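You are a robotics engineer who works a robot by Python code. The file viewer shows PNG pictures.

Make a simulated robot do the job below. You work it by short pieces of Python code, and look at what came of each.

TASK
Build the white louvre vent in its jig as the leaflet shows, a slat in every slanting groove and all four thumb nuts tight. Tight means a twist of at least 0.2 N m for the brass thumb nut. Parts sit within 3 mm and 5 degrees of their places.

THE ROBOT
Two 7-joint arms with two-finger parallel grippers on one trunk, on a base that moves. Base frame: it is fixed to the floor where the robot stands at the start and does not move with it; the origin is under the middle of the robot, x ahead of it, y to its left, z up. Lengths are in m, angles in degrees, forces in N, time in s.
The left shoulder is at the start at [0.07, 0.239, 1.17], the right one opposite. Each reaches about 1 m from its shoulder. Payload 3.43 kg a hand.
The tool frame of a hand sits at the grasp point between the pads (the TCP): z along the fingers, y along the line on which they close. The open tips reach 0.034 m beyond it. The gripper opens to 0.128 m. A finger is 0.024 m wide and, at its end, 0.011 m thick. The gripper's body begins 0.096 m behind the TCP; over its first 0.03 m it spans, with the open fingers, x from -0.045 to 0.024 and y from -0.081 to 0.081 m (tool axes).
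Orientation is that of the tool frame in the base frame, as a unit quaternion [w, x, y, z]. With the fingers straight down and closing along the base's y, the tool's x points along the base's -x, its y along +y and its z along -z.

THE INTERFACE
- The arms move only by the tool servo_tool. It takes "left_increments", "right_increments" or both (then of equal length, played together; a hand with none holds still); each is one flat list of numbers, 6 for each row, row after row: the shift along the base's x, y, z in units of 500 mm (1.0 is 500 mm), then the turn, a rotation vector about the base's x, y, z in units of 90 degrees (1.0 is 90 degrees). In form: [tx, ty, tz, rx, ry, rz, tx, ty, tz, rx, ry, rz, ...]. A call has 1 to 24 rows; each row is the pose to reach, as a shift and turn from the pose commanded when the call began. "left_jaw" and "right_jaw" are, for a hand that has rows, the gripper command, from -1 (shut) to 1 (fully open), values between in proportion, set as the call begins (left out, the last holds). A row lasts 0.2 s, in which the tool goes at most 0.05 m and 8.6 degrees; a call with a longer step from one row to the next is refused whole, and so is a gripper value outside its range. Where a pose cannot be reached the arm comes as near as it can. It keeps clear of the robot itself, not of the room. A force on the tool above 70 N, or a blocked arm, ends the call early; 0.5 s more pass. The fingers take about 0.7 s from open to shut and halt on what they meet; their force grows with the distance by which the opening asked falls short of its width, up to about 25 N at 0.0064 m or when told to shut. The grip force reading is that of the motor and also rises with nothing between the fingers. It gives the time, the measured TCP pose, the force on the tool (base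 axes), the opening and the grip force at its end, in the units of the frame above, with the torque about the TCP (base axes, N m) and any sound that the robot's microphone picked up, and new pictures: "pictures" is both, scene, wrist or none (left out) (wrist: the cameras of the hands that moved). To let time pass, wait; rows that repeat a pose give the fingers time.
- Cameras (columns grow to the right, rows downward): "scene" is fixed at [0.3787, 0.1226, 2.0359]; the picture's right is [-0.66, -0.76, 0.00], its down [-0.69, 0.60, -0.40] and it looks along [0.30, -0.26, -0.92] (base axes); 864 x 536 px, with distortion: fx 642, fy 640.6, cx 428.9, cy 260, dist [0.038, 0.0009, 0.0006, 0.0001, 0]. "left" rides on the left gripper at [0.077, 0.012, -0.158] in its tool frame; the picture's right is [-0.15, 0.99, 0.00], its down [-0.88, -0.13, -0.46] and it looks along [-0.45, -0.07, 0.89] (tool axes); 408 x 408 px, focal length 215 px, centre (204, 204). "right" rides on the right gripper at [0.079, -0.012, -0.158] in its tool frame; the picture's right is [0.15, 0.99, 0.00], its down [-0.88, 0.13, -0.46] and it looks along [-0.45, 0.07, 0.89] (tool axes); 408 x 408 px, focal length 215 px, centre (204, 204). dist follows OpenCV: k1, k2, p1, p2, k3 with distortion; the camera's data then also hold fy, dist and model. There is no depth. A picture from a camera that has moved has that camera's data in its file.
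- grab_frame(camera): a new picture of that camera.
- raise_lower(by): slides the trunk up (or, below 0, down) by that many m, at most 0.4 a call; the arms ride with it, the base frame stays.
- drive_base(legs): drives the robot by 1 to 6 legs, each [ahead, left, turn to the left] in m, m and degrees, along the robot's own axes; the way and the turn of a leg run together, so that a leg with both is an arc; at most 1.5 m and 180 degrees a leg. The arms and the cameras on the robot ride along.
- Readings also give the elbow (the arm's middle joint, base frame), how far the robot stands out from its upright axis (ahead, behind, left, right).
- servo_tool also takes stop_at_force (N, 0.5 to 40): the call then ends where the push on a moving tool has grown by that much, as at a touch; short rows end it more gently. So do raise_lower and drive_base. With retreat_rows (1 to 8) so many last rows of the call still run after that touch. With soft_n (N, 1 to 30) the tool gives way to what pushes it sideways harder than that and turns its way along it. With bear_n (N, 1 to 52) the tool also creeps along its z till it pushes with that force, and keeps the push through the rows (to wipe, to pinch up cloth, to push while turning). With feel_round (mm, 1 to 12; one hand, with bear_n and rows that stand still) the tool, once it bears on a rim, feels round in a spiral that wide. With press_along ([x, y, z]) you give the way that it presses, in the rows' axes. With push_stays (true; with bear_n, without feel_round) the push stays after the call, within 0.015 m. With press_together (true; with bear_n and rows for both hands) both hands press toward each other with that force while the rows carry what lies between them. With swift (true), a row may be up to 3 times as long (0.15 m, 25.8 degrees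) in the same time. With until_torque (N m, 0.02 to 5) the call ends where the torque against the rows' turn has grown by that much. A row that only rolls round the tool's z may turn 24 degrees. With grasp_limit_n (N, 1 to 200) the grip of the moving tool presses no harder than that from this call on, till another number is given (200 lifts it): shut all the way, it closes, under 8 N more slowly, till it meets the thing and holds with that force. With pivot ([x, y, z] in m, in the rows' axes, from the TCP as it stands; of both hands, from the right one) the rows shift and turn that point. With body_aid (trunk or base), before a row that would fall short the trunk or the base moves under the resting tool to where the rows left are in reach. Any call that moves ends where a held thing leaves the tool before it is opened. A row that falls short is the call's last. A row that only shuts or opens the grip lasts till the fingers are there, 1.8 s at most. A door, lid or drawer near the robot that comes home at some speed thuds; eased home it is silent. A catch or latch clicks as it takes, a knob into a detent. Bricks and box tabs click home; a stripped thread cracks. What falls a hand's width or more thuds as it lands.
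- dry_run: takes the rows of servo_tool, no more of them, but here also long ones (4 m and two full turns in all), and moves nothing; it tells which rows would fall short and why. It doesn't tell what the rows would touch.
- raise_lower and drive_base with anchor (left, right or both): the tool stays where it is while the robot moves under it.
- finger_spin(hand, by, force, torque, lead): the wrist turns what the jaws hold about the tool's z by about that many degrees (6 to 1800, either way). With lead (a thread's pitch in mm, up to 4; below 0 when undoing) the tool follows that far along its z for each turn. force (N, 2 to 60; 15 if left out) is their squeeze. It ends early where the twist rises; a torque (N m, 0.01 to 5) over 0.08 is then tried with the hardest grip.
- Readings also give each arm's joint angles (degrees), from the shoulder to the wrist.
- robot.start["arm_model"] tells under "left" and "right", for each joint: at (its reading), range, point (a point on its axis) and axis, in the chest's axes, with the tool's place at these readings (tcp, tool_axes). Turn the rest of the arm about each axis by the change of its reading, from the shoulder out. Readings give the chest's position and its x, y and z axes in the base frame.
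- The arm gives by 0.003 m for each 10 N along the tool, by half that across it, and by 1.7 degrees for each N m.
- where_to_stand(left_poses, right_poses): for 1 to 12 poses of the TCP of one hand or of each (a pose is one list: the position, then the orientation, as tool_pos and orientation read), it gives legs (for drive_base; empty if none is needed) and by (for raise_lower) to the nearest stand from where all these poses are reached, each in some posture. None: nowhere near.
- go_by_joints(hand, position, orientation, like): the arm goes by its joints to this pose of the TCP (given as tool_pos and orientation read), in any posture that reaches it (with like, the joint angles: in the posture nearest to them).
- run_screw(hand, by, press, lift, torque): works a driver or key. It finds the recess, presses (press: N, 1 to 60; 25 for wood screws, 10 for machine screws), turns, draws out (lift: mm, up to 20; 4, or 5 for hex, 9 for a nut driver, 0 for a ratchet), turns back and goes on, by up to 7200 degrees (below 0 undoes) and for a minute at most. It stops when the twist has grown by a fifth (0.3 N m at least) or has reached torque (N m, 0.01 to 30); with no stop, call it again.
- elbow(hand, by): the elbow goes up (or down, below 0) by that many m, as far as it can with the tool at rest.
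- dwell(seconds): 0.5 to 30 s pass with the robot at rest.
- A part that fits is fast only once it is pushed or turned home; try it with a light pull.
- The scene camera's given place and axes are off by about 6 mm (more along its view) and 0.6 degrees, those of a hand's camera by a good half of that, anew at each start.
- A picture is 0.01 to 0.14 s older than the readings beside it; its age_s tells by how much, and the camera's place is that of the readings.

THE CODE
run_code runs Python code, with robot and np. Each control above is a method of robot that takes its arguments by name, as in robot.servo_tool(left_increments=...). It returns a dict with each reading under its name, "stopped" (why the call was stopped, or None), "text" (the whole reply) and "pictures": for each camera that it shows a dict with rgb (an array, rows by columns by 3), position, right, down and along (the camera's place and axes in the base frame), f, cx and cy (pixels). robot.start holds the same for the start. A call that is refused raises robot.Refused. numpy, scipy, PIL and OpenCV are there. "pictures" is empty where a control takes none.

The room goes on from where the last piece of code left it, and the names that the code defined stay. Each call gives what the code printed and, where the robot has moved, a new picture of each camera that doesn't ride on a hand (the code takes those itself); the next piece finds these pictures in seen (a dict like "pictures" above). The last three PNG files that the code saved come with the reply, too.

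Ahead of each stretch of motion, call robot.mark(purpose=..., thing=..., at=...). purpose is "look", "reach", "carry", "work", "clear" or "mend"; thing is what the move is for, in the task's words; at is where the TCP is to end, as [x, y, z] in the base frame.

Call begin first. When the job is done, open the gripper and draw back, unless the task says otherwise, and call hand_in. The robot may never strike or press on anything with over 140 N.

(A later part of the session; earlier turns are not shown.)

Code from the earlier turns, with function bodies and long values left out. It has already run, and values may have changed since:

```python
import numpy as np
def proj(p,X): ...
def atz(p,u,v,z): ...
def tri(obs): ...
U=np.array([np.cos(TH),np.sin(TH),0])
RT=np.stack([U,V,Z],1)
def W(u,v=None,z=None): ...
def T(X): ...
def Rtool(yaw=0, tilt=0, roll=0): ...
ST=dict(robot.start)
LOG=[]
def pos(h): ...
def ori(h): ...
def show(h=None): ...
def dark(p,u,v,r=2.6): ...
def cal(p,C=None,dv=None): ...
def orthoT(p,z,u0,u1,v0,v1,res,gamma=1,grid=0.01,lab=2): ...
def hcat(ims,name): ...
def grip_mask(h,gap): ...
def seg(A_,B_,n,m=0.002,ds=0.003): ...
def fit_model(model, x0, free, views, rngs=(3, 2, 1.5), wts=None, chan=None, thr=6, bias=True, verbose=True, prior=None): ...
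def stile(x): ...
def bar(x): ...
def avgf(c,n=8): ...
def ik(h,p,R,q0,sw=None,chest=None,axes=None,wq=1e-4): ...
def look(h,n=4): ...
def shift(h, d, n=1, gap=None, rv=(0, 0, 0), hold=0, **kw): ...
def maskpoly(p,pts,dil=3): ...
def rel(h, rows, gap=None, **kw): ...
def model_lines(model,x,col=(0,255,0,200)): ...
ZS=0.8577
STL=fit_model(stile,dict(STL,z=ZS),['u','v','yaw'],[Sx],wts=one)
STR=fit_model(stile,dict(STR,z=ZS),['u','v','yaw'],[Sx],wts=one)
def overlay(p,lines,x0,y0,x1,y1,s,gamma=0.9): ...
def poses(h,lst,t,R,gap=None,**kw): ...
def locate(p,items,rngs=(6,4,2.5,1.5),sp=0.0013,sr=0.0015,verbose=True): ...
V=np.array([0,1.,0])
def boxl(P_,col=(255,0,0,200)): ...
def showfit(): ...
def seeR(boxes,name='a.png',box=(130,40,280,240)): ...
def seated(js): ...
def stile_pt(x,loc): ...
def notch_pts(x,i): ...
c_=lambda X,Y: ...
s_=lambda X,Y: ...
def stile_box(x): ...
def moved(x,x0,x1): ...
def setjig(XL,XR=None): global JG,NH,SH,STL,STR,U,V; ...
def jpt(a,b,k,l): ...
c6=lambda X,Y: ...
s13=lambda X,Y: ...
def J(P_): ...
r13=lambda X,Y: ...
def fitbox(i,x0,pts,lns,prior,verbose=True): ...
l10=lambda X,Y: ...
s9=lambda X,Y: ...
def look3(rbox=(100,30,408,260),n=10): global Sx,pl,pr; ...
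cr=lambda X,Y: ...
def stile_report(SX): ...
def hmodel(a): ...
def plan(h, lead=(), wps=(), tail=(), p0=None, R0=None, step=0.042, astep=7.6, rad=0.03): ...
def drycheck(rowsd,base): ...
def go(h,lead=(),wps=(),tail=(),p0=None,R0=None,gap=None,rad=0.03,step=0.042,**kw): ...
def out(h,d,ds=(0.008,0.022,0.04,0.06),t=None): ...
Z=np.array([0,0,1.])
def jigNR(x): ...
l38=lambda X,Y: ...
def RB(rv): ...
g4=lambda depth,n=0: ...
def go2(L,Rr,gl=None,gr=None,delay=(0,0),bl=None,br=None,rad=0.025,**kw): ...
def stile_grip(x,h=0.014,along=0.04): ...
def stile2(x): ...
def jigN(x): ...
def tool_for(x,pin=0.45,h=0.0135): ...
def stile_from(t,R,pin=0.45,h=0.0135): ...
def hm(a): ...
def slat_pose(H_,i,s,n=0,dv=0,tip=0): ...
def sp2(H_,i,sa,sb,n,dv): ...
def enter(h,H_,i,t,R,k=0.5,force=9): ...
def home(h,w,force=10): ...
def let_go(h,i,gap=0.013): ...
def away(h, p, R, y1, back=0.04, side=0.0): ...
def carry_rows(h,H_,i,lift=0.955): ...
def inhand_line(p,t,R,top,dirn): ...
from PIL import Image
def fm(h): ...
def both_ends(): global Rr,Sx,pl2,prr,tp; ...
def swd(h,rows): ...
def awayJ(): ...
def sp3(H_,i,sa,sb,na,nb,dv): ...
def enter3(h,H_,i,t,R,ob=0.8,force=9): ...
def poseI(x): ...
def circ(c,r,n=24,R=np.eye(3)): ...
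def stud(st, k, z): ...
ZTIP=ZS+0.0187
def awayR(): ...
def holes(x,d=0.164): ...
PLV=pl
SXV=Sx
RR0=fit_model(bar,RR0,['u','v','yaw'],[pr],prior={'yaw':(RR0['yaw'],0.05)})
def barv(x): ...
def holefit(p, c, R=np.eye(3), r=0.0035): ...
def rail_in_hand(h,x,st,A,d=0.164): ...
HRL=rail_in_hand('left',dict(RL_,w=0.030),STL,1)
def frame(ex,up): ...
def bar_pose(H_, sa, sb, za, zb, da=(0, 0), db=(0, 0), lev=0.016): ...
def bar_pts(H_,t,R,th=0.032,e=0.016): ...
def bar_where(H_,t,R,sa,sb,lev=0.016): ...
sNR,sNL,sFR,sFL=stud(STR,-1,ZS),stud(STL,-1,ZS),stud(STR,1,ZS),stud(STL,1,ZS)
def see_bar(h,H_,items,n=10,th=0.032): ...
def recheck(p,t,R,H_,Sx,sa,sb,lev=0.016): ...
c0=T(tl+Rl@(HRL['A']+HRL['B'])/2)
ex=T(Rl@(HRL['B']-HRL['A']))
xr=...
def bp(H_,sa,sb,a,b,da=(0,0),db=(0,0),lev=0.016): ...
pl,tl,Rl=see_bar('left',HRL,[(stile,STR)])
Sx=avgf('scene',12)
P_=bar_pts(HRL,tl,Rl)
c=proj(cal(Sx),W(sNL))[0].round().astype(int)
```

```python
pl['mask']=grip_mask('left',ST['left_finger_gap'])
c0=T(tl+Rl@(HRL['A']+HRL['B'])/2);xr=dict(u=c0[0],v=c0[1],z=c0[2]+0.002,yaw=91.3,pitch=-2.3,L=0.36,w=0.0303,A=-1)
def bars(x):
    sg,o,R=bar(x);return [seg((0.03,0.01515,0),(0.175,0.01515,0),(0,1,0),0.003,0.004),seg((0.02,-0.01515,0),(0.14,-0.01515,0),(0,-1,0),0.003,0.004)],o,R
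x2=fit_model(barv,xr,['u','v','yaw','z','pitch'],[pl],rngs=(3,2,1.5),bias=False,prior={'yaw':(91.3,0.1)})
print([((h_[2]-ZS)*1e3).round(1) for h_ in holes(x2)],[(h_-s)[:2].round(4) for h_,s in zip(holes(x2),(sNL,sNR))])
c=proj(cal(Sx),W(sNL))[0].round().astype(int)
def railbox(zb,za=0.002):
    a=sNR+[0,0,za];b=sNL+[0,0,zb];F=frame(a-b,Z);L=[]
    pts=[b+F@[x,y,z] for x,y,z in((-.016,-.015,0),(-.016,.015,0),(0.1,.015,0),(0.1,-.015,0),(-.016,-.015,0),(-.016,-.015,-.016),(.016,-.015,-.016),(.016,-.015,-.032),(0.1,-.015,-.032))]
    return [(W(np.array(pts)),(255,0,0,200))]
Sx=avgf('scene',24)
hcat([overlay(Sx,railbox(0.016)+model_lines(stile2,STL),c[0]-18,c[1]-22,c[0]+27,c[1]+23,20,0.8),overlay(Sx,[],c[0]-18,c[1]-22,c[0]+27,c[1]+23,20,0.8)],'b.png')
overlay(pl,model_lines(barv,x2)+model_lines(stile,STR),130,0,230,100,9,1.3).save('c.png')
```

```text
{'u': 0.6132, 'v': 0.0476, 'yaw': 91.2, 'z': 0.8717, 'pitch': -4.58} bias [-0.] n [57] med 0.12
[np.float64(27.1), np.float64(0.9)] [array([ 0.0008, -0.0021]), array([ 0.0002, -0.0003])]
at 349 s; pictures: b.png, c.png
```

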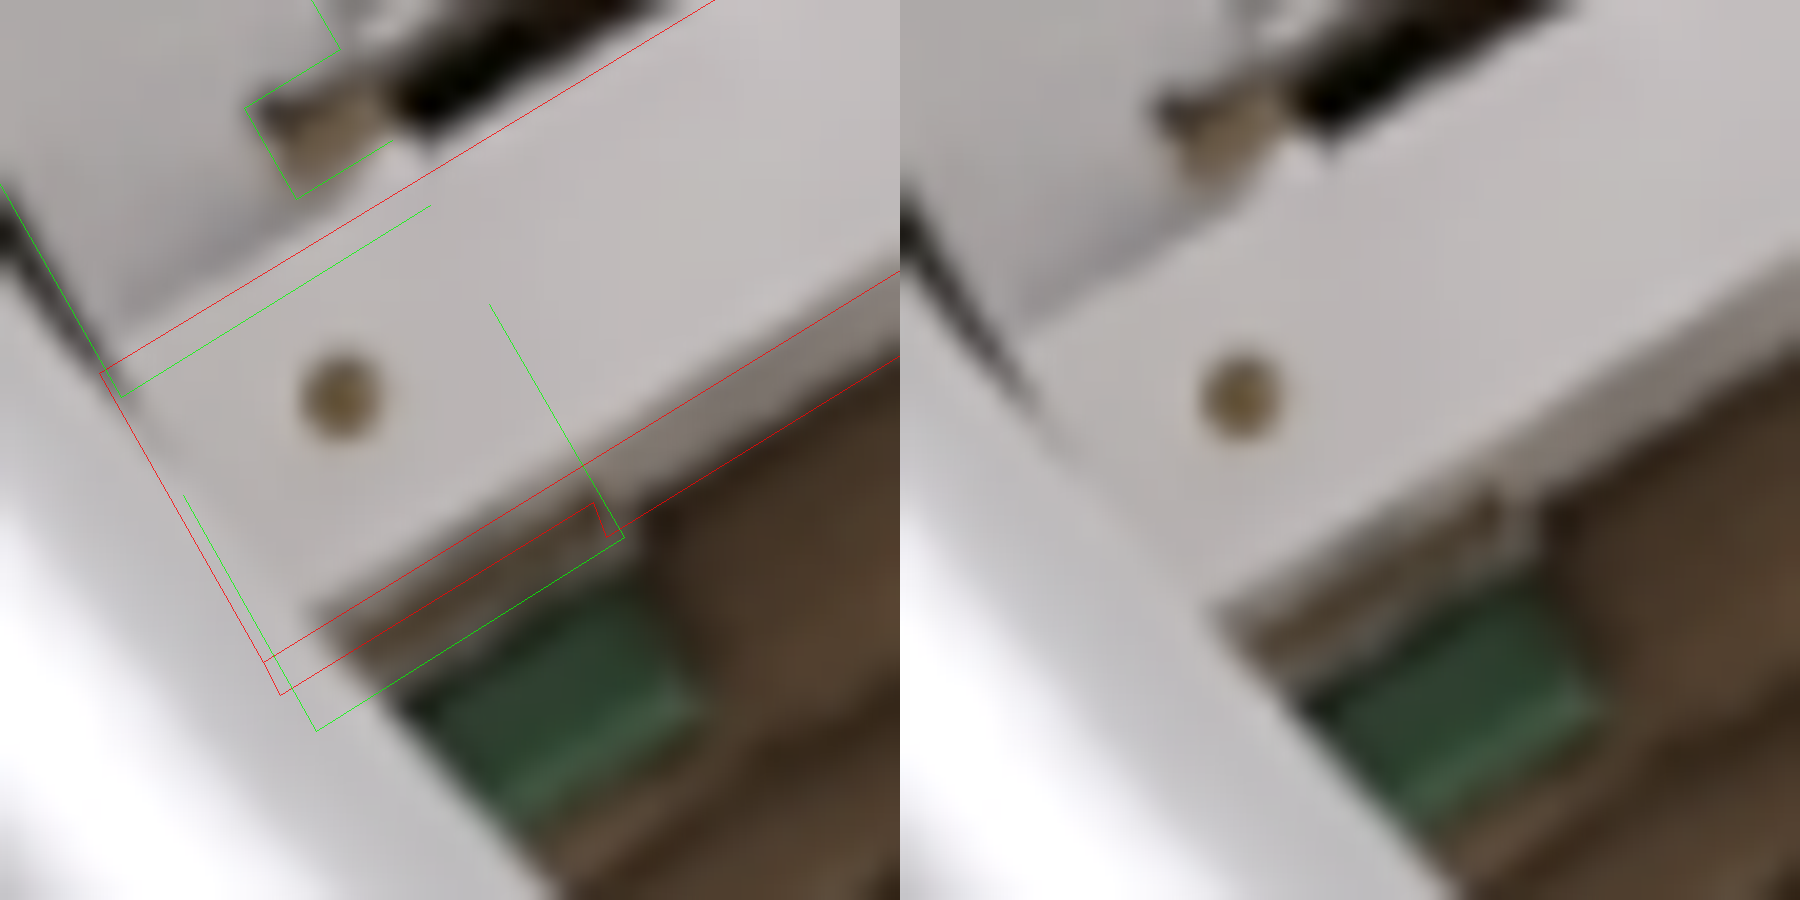

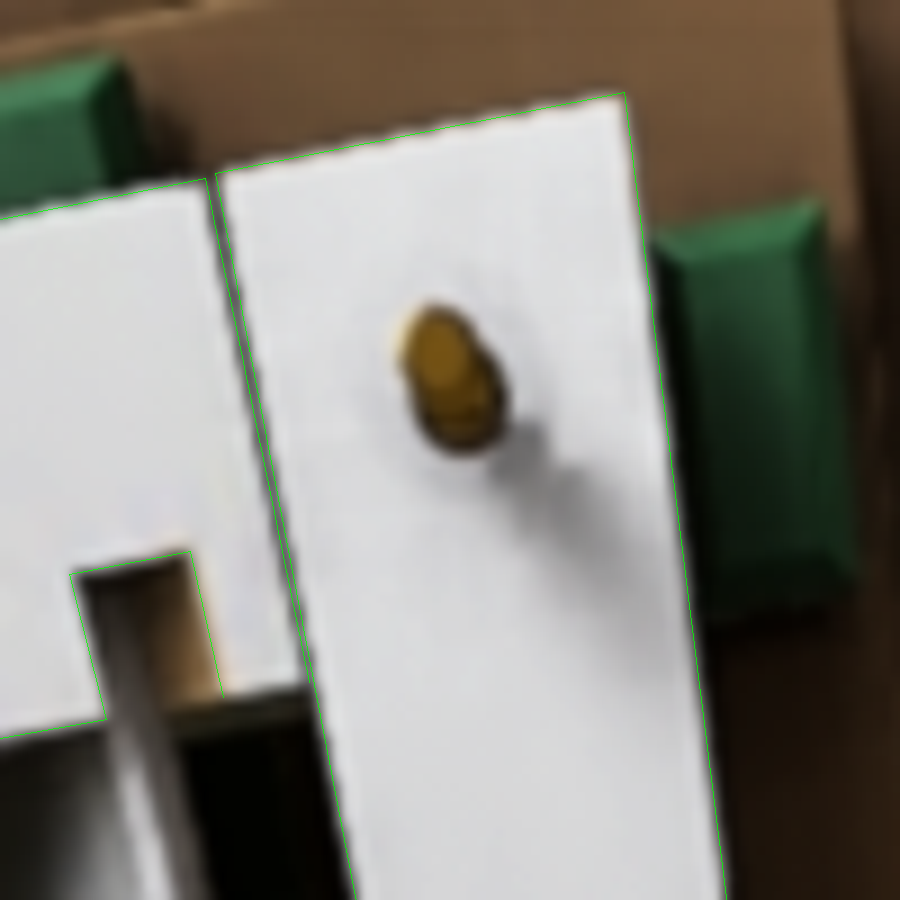

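```python
q=cal(Sx);uv=proj(q,W(sNL+[0,0,0.02]))[0];d=dark(Sx,*uv,3.6);d=dark(Sx,*d,3.6);print(d)
for zb in(10,16,19,22,25,28,31,35):
    c_=T(atz(q,*d,ZS+zb/1e3))-sNL;print(zb,(c_@U*1e3).round(2),(c_@V*1e3).round(2))
# left stile against its earlier picture
def diffim(A_,B_,c,r,s):
    a=A_['f32'][c[1]-r:c[1]+r,c[0]-r:c[0]+r];b=B_['f32'][c[1]-r:c[1]+r,c[0]-r:c[0]+r]
    k=np.median(a)/np.median(b);g=np.stack([a.mean(2),b.mean(2)*k,b.mean(2)*k],-1)
    return Image.fromarray(np.clip(g*1.2,0,255).astype(np.uint8)).resize((2*r*s,2*r*s),Image.BICUBIC)
hcat([diffim(SXV,Sx,c+[-10,-20],45,10),diffim(SXV,Sx,proj(q,W(sFL))[0].round().astype(int),25,14)],'c.png')
print(LOG[-1][1])
```

```text
[339.51283355 411.40460316]
10 3.03 -0.85
16 1.67 -0.97
19 0.99 -1.03
22 0.31 -1.09
25 -0.37 -1.15
28 -1.05 -1.21
31 -1.73 -1.27
35 -2.64 -1.35
clock: 348.7
left_tool_pos: [0.6049, -0.1092, 0.8853]
left_orientation: [0.004, -0.652, 0.758, 0.003]
left_contact_force: [-0.7, 0.2, -0.8]
left_moment: [-0.08, 0.0, 0.05]
left_finger_gap: 0.0295
left_grasp_force: 25.0
left_joint angles: [89.1, 17.2, -112.4, 128.5, -105.3, 73.5, 24.7]
left_elbow: [0.7482, 0.1757, 1.2296]
right_tool_pos: [0.8275, -0.3507, 0.9213]
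right_orientation: [-0.001, 0.084, 0.996, -0.003]
right_contact_force: [1.1, -0.1, -0.6]
right_moment: [-0.01, 0.03, 0.0]
right_finger_gap: 0.0128
right_grasp_force: 0.1
right_joint angles: [86.3, 31.3, -97.8, 90.3, 86.3, -80.7, 59.8]
right_elbow: [0.5864, -0.581, 1.2208]
left joints allow a turn about the tool's z of: [200.0, -160.0]
trunk travel left (down, up): [-0.729, 0.211]
robot x, y, heading: [0.2129, -0.0745, -9.6]
stands out: [0.707, 0.299, 0.417, 0.512]
chest position: [0.2165, -0.0769, 1.2474]
chest axes: [[0.9862, -0.1656, -0.0045], [0.1656, 0.9862, 0.0005], [0.0044, -0.0013, 1.0]]
stopped in row 8 (left hand): the force on the tool changed by as much as was asked; the commanded pose now lies on the row's line, as far along as the tool got
at 349 s; pictures: c.png
```

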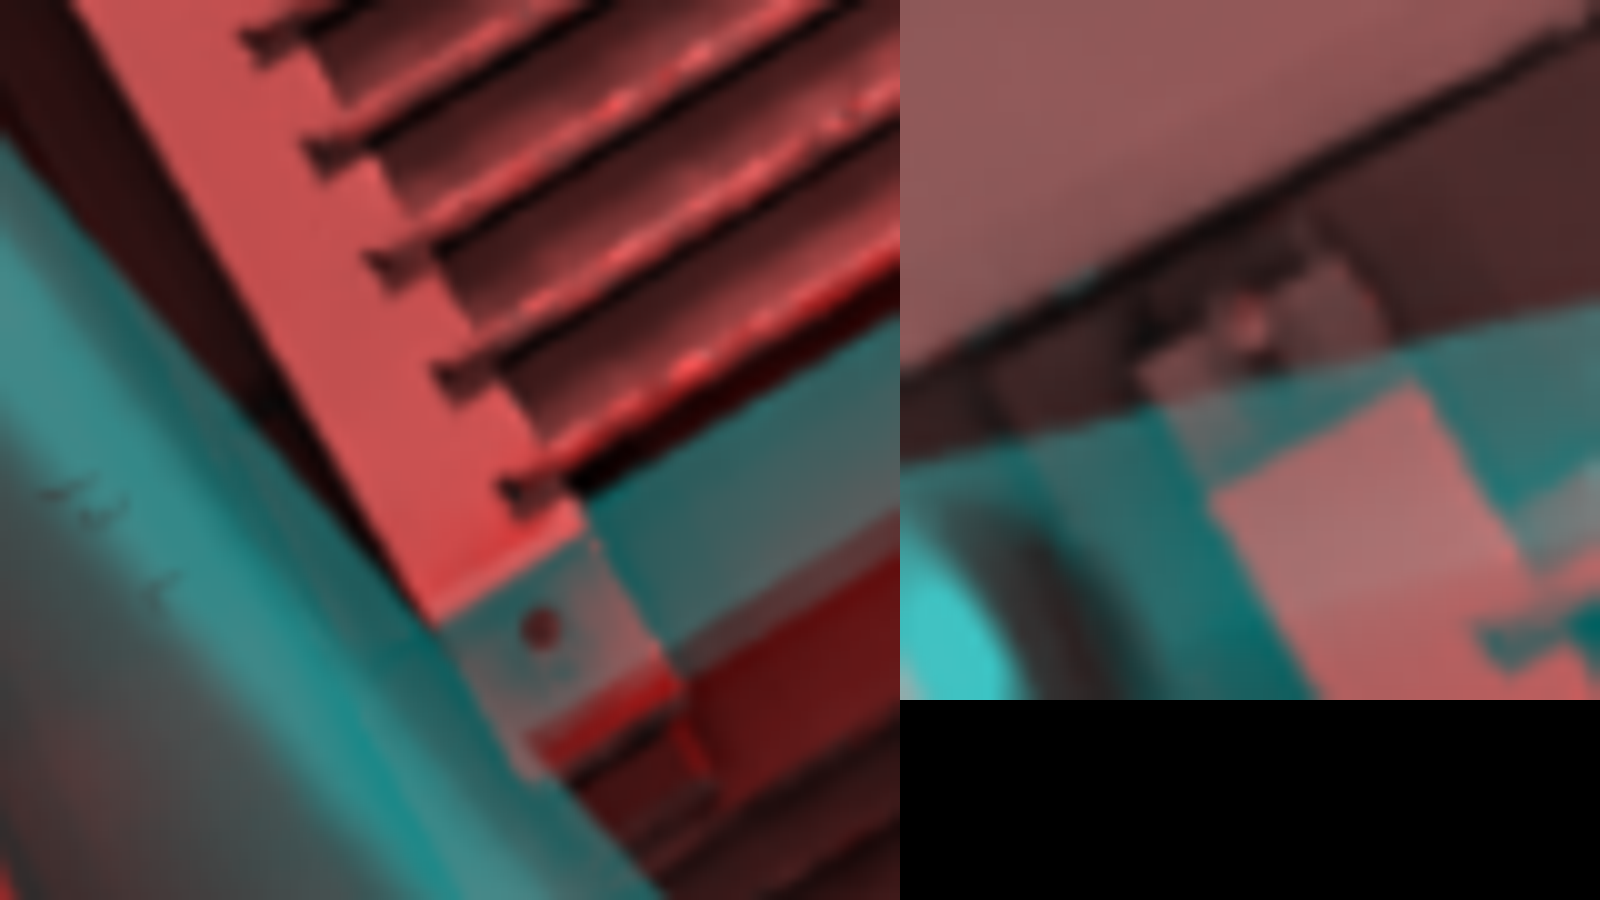

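```python
def H_from(t,R,a,b,H0):
    # top centres of the holes, bench frame -> in-hand model
    H_=dict(H0);H_['A']=(W(a)-t)@R;H_['B']=(W(b)-t)@R;F=frame(H_['A']-H_['B'],H0['up']);H_['up']=F[:,2];return H_
a_=sNR+0.0003*U-0.0003*V+[0,0,0.0009];d_=sNL+0.0005*U+[0,0,0.021]-a_;b_=a_+0.3283*d_/np.linalg.norm(d_)
HRL2=H_from(tl,Rl,a_,b_,HRL);print(HRL2['A'],HRL2['B'],HRL2['up']);bar_where(HRL2,tl,Rl,sNR,sNL)
def bq(H_,sa,sb,a,b,da=(0,0),db=(0,0),lev=0.016): return bar_pose(H_,sa,sb,ZS+a/1e3,ZS+b/1e3,da,db,lev)
robot.mark(purpose='mend',thing='first rail, cocked on its studs',at=list(W(bq(HRL2,sNR,sNL,21,21)[0])))
poses('left',[bq(HRL2,sNR,sNL,a,b,(u_,v_),(u_,0)) for a,b,u_,v_ in((4,21,0.2,0.6),(9,21,0,0.5),(14,21,-0.1,0.35),(19,21,-0.1,0.2),(21.5,20.5,-0.1,0.15))],tl,Rl,stop_at_force=8);show('left')
def meanF(h,n=6):
    Fs=[];Ms=[]
    for k in range(n):
        r=robot.grab_frame(camera=h)
        if h+'_contact_force' in r: Fs.append(T(np.array(r[h+'_contact_force'])));Ms.append(T(np.array(r[h+'_moment'])))
    if Fs: print('mean F',np.mean(Fs,0).round(2),'sd',np.std(Fs,0).round(2),'M',np.mean(Ms,0).round(3))
    else: print('no force in frames')
meanF('left')
pl,tl,Rl=see_bar('left',HRL2,[(stile,STR)]);bar_where(HRL2,tl,Rl,sNR,sNL);Sx=avgf('scene',16);recheck(pl,tl,Rl,HRL2,Sx,sNR,sNL)
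P_=bar_pts(HRL2,tl,Rl);c=proj(cal(Sx),W(sNL))[0].round().astype(int)
hcat([overlay(pl,boxl(P_)+[(circ(T(tl+Rl@HRL2['A']),0.0037),(255,0,0,200))],90,0,300,220,4,1.2),overlay(Sx,boxl(P_),c[0]-18,c[1]-22,c[0]+27,c[1]+23,20,0.8)],'c.png')
```

```text
[ 0.1098394  -0.00002562  0.02499753] [-0.21802772  0.0011205   0.00818299] [ 0.05121822  0.00025937 -0.99868745]
  hole A: dU 0.3 dV 0.7, mouth over tip -33.8, top over stile 0.9  hole B: dU 0.5 dV -0.4, mouth over tip -13.8, top over stile 20.9  roll -0.05
left uvz [ 0.6121 -0.0021  0.8985] yaw,tilt,roll [91.18 -0.04 -3.83] F [-0.3 -0.2 -1.2] M [-0.11  0.02 -0.01] gap 0.0295 g 24.6 
   q [89.4, 20.8, -110.7, 131.2, -106.4, 71.3, 23.9] elbow [0.702 0.324 1.234]
t 350.3 stopped None chest [ 0.227 -0.039  1.248]
no force in frames
view shift mm [ 0.2 -1.4 -2.1] deg [-0.02  0.05  0.05] bias 0.21 n [57] med 0.12
[ 0.61384643 -0.00365263  0.89824123] [91.1  -0.1  -3.87]
  hole A: dU -0.5 dV 0.3, mouth over tip -11.7, top over stile 23.0  hole B: dU -0.4 dV -0.2, mouth over tip -17.0, top over stile 17.7  roll 0.16
hand cam: hole A off model (U,V) mm -0.15 0.08 r 0.0035 0.04647488011051411
scene: hole A off model (U,V) mm [ 0.32 -0.24]
scene: hole B off model (U,V) mm [-0.07 -0.1 ]
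at 350 s; pictures: scene, c.png
```

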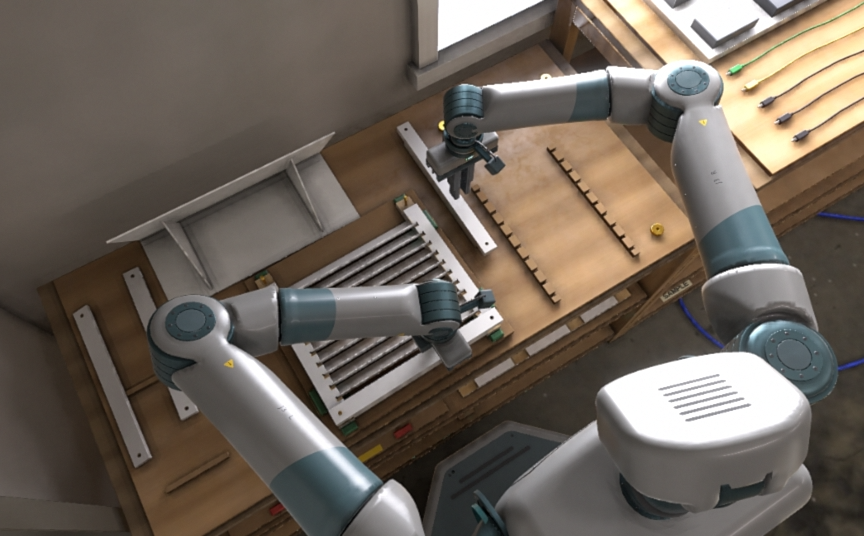

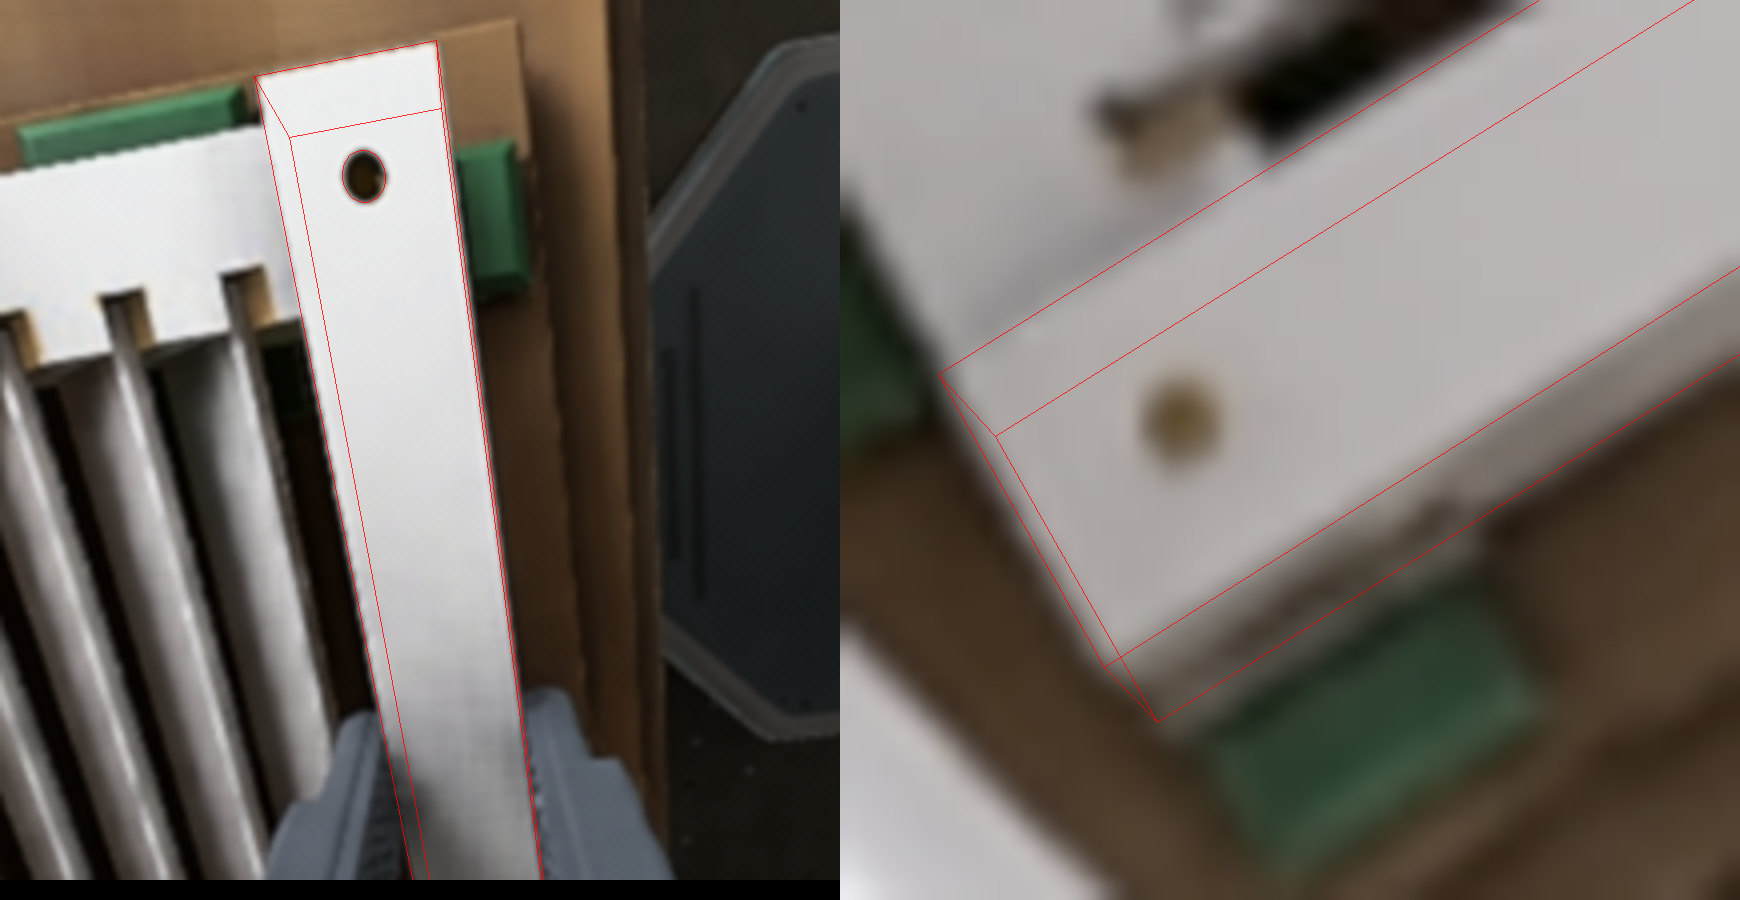

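```python
rel('left',[((0,0,-k/1e3),(0,0,0)) for k in(2,4,6,8,9,9,9)],stop_at_force=3.5);show('left');print(T(ST['left_mean force']))
pl,tl,Rl=see_bar('left',HRL2,[(stile,STR)]);bar_where(HRL2,tl,Rl,sNR,sNL);Sx=avgf('scene',16);recheck(pl,tl,Rl,HRL2,Sx,sNR,sNL)
P_=bar_pts(HRL2,tl,Rl);c=proj(cal(Sx),W(sNL))[0].round().astype(int)
hcat([overlay(pl,boxl(P_)+[(circ(T(tl+Rl@HRL2['A']),0.0037),(255,0,0,200))],90,0,300,220,4,1.2),overlay(Sx,boxl(P_),c[0]-18,c[1]-22,c[0]+27,c[1]+23,20,0.8)],'c.png')
```

```text
left uvz [ 0.6138 -0.0012  0.8896] yaw,tilt,roll [91.1   0.13 -3.97] F [-0.2 -0.4 -1.6] M [-0.08  0.01  0.02] gap 0.0295 g 25.7 
   q [88.3, 20.8, -111.3, 130.6, -107.7, 71.1, 23.7] elbow [0.702 0.324 1.226]
t 351.9 stopped None chest [ 0.226 -0.039  1.248]
[-0.14035896 -0.24718285 -2.53      ]
view shift mm [ 0.6 -0.7 -1.4] deg [-0.02  0.05  0.03] bias 0.19 n [54] med 0.11
[ 0.61444511 -0.00337599  0.8892627 ] [91.11  0.02 -3.9 ]
  hole A: dU 0.2 dV 0.6, mouth over tip -20.6, top over stile 14.1  hole B: dU 0.2 dV 0.1, mouth over tip -26.1, top over stile 8.6  roll 0.05
hand cam: hole A off model (U,V) mm -0.11 -0.17 r 0.00373 0.07023803805859102
scene: hole A off model (U,V) mm [ 0.34 -0.09]
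scene: hole B off model (U,V) mm [ 0.7  -0.26]
at 352 s; pictures: scene, c.png
```

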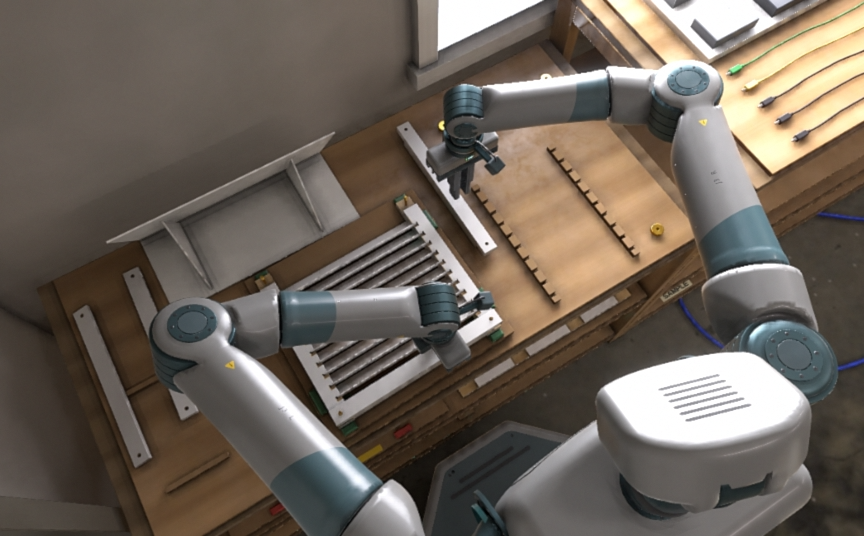

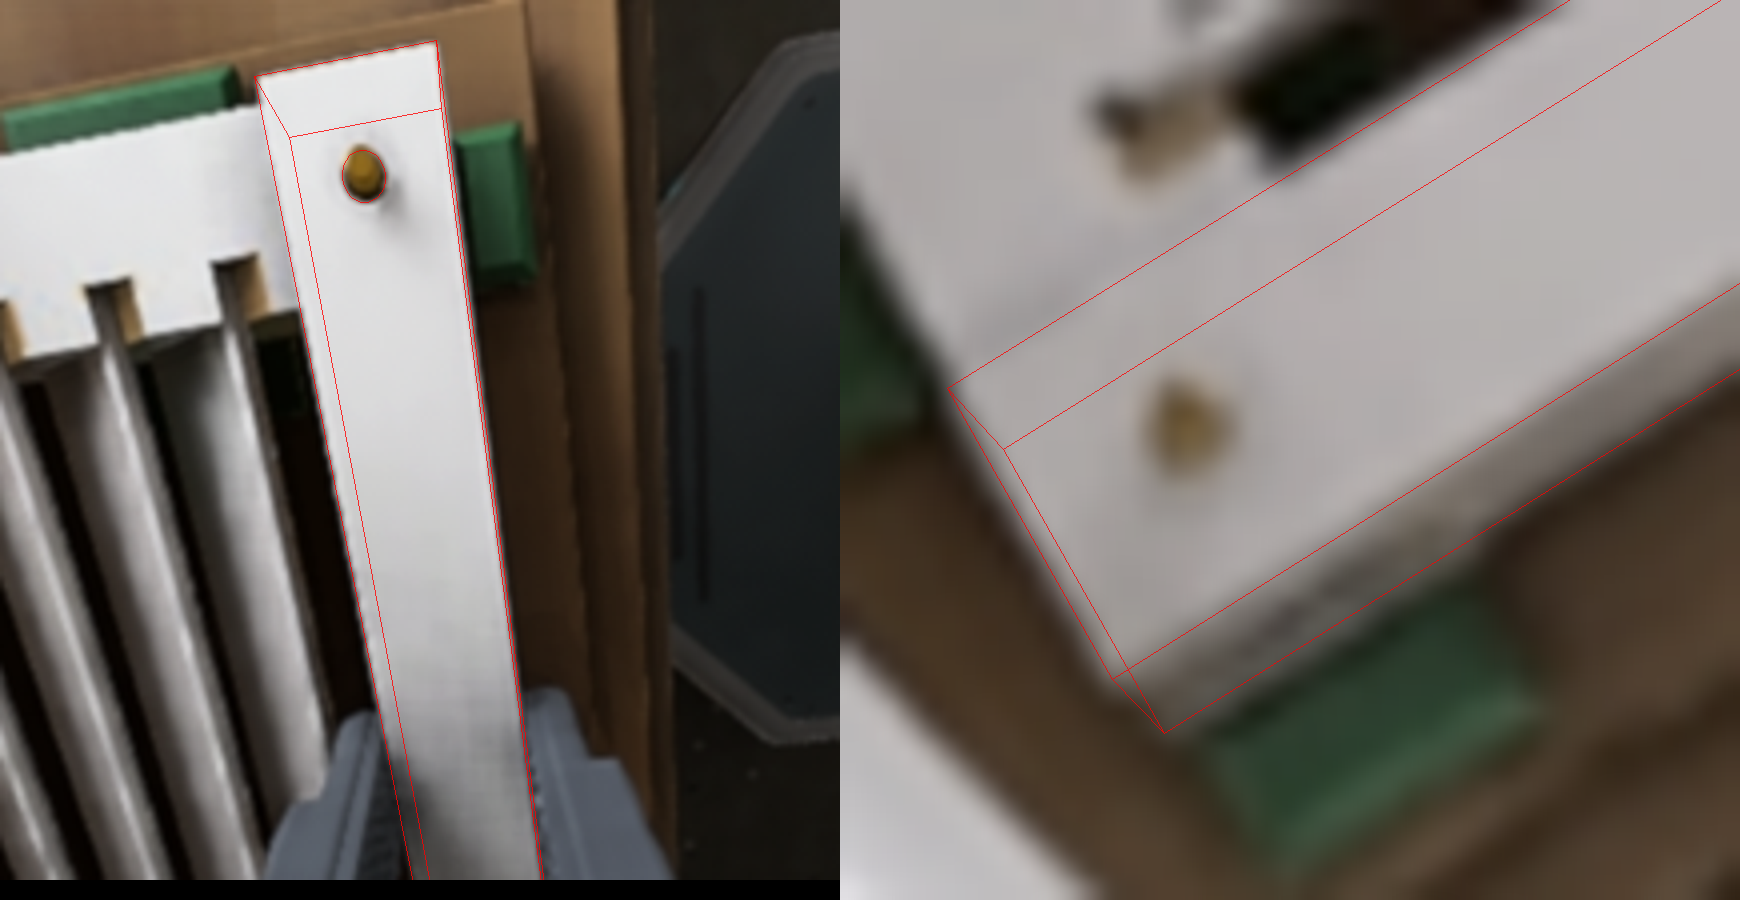

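```python
robot.mark(purpose='work',thing='first rail onto its studs',at=list(W(bq(HRL2,sNR,sNL,0,0)[0])))
poses('left',[bq(HRL2,sNR,sNL,a,b,(-0.3,0.3),(-0.3,0)) for a,b in((11.5,7),(8,4.5),(5,2.5),(2.5,0.5),(0.5,-1),(-1,-2.5),(-2.2,-3.5))],tl,Rl,stop_at_force=9);show('left')
pl,tl,Rl=see_bar('left',HRL2,[(stile,STR)]);bar_where(HRL2,tl,Rl,sNR,sNL);Sx=avgf('scene',16)
def seated_bar(sa,sb,z=ZS,w=0.0303,th=0.016):
    F=frame(sa-sb,Z);return np.array([[c[0],c[1],z]+F@[s*0.016,y,-k] for c,s in((sa,1),(sb,-1)) for k in(0,th) for y in(w/2,-w/2)])
P_=seated_bar(sNR,sNL);c=proj(cal(Sx),W(sNL))[0].round().astype(int)
hcat([overlay(pl,boxl(P_)+model_lines(stile,STR),90,0,300,220,4,1.2),overlay(Sx,boxl(P_),c[0]-18,c[1]-22,c[0]+27,c[1]+23,20,0.8)],'c.png')
```

```text
left uvz [ 0.6132 -0.0033  0.8793] yaw,tilt,roll [91.1   0.08 -2.6 ] F [ 0.4 -0.7  7. ] M [0.26 0.01 0.01] gap 0.0295 g 25.0 
   q [87.4, 19.6, -112.1, 129.4, -108.3, 71.8, 24.1] elbow [0.704 0.318 1.215]
t 353.6 stopped None chest [ 0.227 -0.04   1.248]
view shift mm [ 1.3 -2.3 -0.5] deg [-0.02  0.01 -0.01] bias 0.17 n [50] med 0.10
[ 0.6136701  -0.00451123  0.87860472] [91.19  0.07 -2.46]
  hole A: dU -0.4 dV 0.3, mouth over tip -34.1, top over stile 0.6  hole B: dU -0.9 dV -0.1, mouth over tip -31.3, top over stile 3.4  roll -0.04
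at 354 s; pictures: scene, c.png
```

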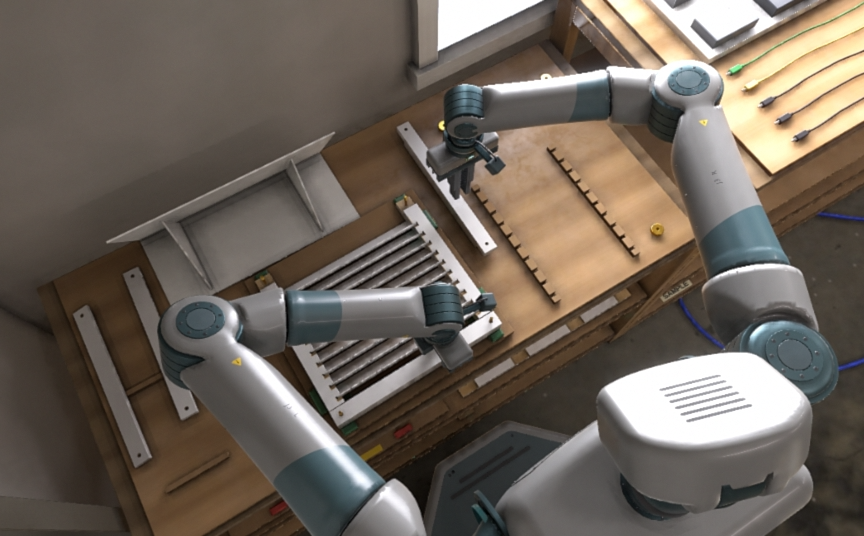

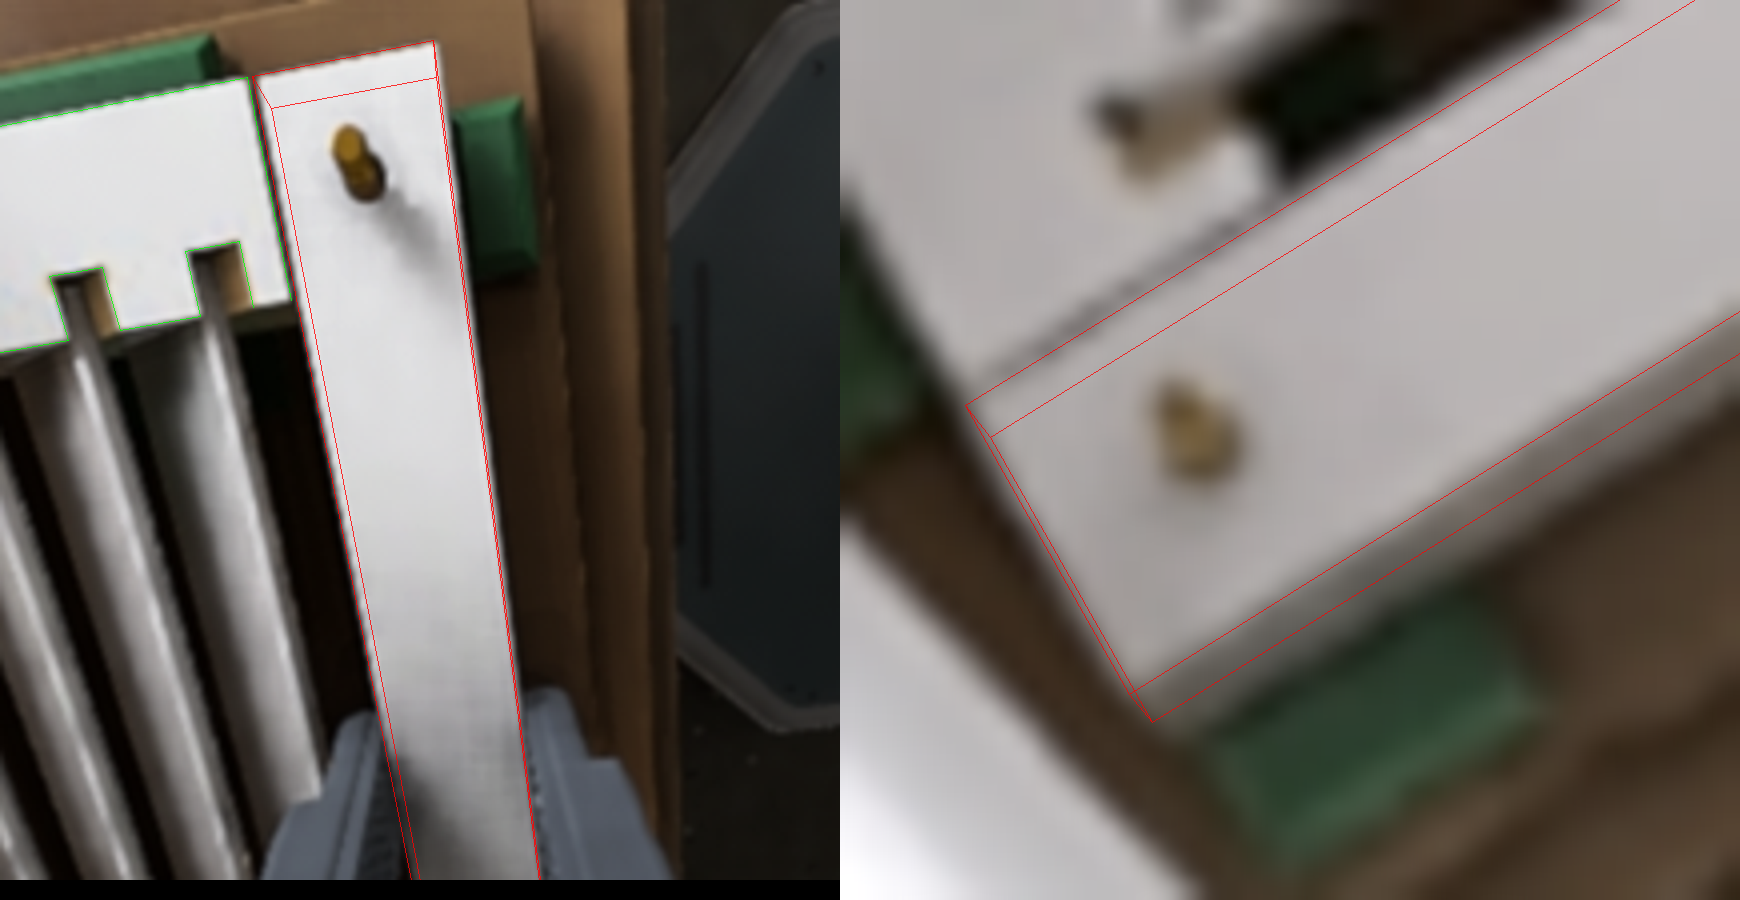

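```python
q=cal(SXV)
print('board top',T(atz(q,107.5,242.5,1.074)).round(3),T(atz(q,334,133,1.074)).round(3))
ql=cal(PLV)
def hole2(p1,uv1,p2,uv2):
    a=dark(p1,*uv1,3.2);a=dark(p1,*a,3.2);b=dark(p2,*uv2,3.2);b=dark(p2,*b,3.2);X,r=tri([(cal(p1),*a),(cal(p2),*b)]);print(T(X).round(4),r);return T(X)
c2n=hole2(PLV,(403/3.4-.5,667/3.4-.5),SXV,(50+(1124-578)/4-.5,250+633/4-.5))
c1n=hole2(PLV,(201/3.4-.5,763/3.4-.5),SXV,(50+(935-578)/4-.5,250+820/4-.5))
for nm,uv,cn in(('c2',(50+(908-578)/4-.5,250+104/4-.5),c2n),('c1',(50+(706-578)/4-.5,250+262/4-.5),c1n)):
    d=dark(SXV,*uv,3.2);d=dark(SXV,*d,3.2)
    for z in(0.813,0.817,0.821,0.825):X=T(atz(q,*d,z));print(nm,X.round(4),np.linalg.norm(X-cn).round(4))
hcat([overlay(PLV,[],30,180,150,250,8,0.8),overlay(PLV,[],0,90,140,160,6,0.7)],'c.png')
```

```text
board top [1.006 0.402 1.074] [ 1.005 -0.016  1.074]
[0.7746 0.452  0.8274] [array([-0.1, -0. ]), array([ 0.1, -0. ])]
[0.7429 0.5578 0.82  ] [array([-0.4, -0. ]), array([0.3, 0. ])]
c2 [1.0874 0.4451 0.813 ] 0.3131
c2 [1.085  0.4443 0.817 ] 0.3106
c2 [1.0825 0.4434 0.821 ] 0.3081
c2 [1.0801 0.4425 0.825 ] 0.3056
c1 [1.0577 0.5601 0.813 ] 0.3149
c1 [1.0553 0.5589 0.817 ] 0.3125
c1 [1.053  0.5576 0.821 ] 0.3101
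c1 [1.0507 0.5564 0.825 ] 0.3079
at 354 s; pictures: c.png
```

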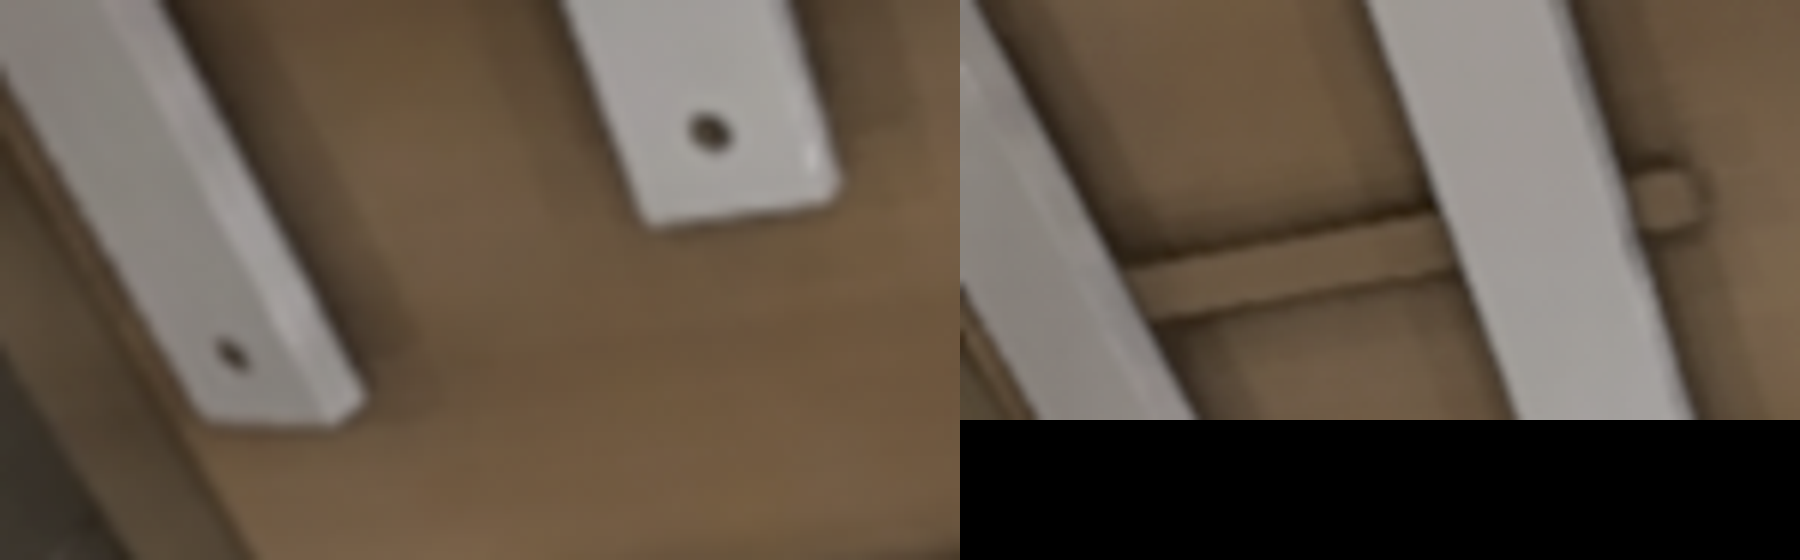

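```python
pC2=np.array([0.892,0.449,0.915]);RC2=Rtool(-1.3,-2)
def leftpath():
    lead=out('left',Z,(0.004,0.012,0.024,0.04))
    return lead,[(lead[-1][0]+[0.004,0.006,0.025],Rtool(90)),(np.array([0.70,0.13,0.965]),Rtool(64)),(np.array([0.79,0.27,0.965]),Rtool(35)),(np.array([0.865,0.40,0.95]),Rtool(8,-1)),(pC2,RC2)],()
rows=plan('left',*leftpath());q=np.array(ST['left_joint angles'])
for p_,R_ in rows[3::2]+rows[-1:]:
    q,e,el=ik('left',p_,R_,q);print(T(p_).round(3),e,el,q)
drycheck({'left':rows},{'left':(pos('left'),ori('left'))})
assert el[1]<0.575
robot.mark(purpose='clear',thing='first rail',at=list(W(T(pos('left'))+[0,0,0.04])))
shift('left',-0.0008*U+[0,0,0.0018],gap=0.0355);show('left')
```

```text
[ 0.613 -0.003  0.919] 0.0 [0.706 0.319 1.247] [  91.1   19.9 -109.1  130.9 -102.6   72.9   23.7]
[0.649 0.051 0.952] 0.0 [0.685 0.373 1.282] [  96.3   27.6 -108.8  130.   -95.8   74.3    2.4]
[0.694 0.121 0.963] 0.0 [0.646 0.442 1.292] [  98.6   38.  -110.   126.2  -93.    74.3  -26.8]
[0.739 0.191 0.965] 0.0 [0.609 0.49  1.29 ] [  99.6   46.1 -111.   119.4  -90.9   74.7  -56.5]
[0.782 0.258 0.965] 0.0 [0.582 0.517 1.286] [  99.6   51.2 -111.3  110.6  -89.    75.2  -84.5]
[0.825 0.33  0.958] 0.0 [0.567 0.531 1.277] [  98.4   54.  -111.1   98.8  -86.8   75.7 -114.2]
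[0.866 0.401 0.946] 0.0 [0.569 0.531 1.265] [  95.8   53.9 -110.3   84.2  -84.3   76.  -143.4]
[0.892 0.449 0.915] 0.0 [0.583 0.519 1.245] [  91.4   51.5 -109.6   70.9  -82.3   75.  -163.4]
[0.892 0.449 0.915] 0.0 [0.583 0.519 1.245] [  91.4   51.5 -109.6   70.9  -82.3   75.  -163.4]
left uvz [ 0.6111 -0.0022  0.8774] yaw,tilt,roll [91.11 -0.28 -3.04] F [ 0.2 -1.3  0. ] M [ 0.01 -0.03  0.01] gap 0.0357 g 0.2 
   q [87.1, 19.9, -112.1, 129.5, -108.5, 71.5, 23.9] elbow [0.702 0.319 1.216]
t 354.4 stopped None chest [ 0.227 -0.04   1.248]
at 354 s; pictures: scene
```

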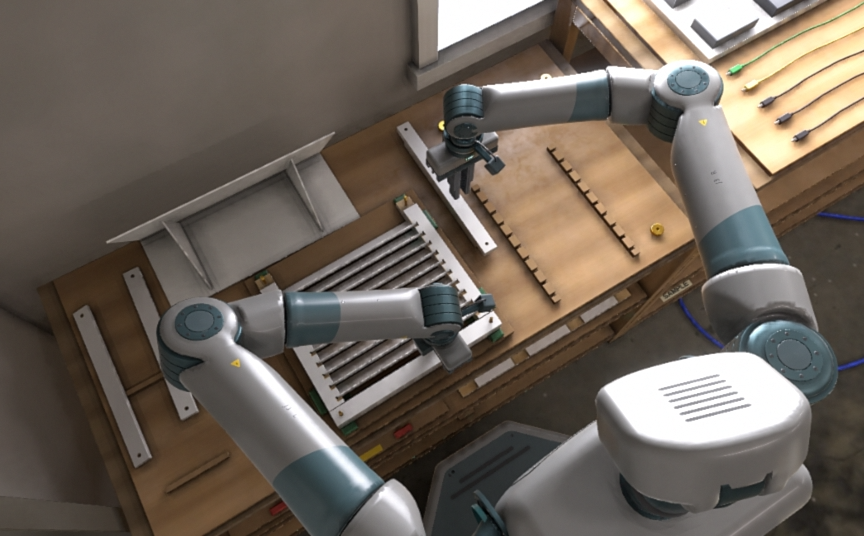

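```python
pr,tr_,Rr=look('right',8);tr_,Rr=locate(pr,[(stile,STR)])
RR0=fit_model(barv,dict(RR0,A=-1,w=0.0302),['u','v','yaw'],[pr],bias=False,prior={'yaw':(RR0['yaw'],0.05)})
pgR=stile_pt(RR0,(-0.164+0.115,0,0.018));RgR=Rtool(RR0['yaw']);t_=T(tr_);print(pgR,t_)
rl=[(pgR+(t_-pgR)*[g,g,f],RgR) for f,g in((0.95,0.6),(0.85,0.3),(0.7,0),(0.5,0),(0.3,0),(0.12,0),(0,0))]
robot.mark(purpose='reach',thing='cover strip (left hand) and second rail (right hand)',at=list(W(pgR)))
go2(leftpath(),(rl,(),()),gr=0.05,delay=(0,8),br=(tr_,Rr));show('left');show('right')
Sx=avgf('scene',10);pl=avgf('left',10);pr=avgf('right',6)
hcat([overlay(pl,[],0,0,408,300,2.2),overlay(pr,[],0,0,408,300,2.2)],'c.png')
orthoT(Sx,ZS,0.56,0.98,-0.16,0.27,0.0005,0.9,0.1,1).save('b.png')
```

```text
view shift mm [-1.3 -0.4 -0.9] deg [-0.01 -0.02  0.05] bias 0.06 n [89] med 0.12
{'u': 0.9274, 'v': -0.2046, 'yaw': -0.13} bias [-0.] n [61] med 0.13
[ 0.87842329 -0.20446718  0.8592    ] [ 0.87339848 -0.20529546  0.921448  ]
left uvz [0.8929 0.4488 0.9143] yaw,tilt,roll [-1.2  -1.82 -0.25] F [ 0.1  0.5 -0.3] M [-0.03 -0.01  0.03] gap 0.0357 g 0.1 
   q [91.8, 51.7, -110.1, 71.3, -81.9, 74.3, -163.2] elbow [0.576 0.517 1.253]
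t 359.1 stopped None chest [ 0.227 -0.038  1.253]
right uvz [ 0.8768 -0.2034  0.8599] yaw,tilt,roll [ 0.06 -0.1  -0.12] F [-0.2 -0.5  0.6] M [-0.02  0.01 -0.05] gap 0.0499 g 0.1 
   q [80.6, 29.9, -98.8, 86.3, 82.3, -76.0, 58.2] elbow [ 0.676 -0.464  1.183]
t 359.1 stopped None chest [ 0.227 -0.038  1.253]
at 359 s; pictures: scene, c.png, b.png
```

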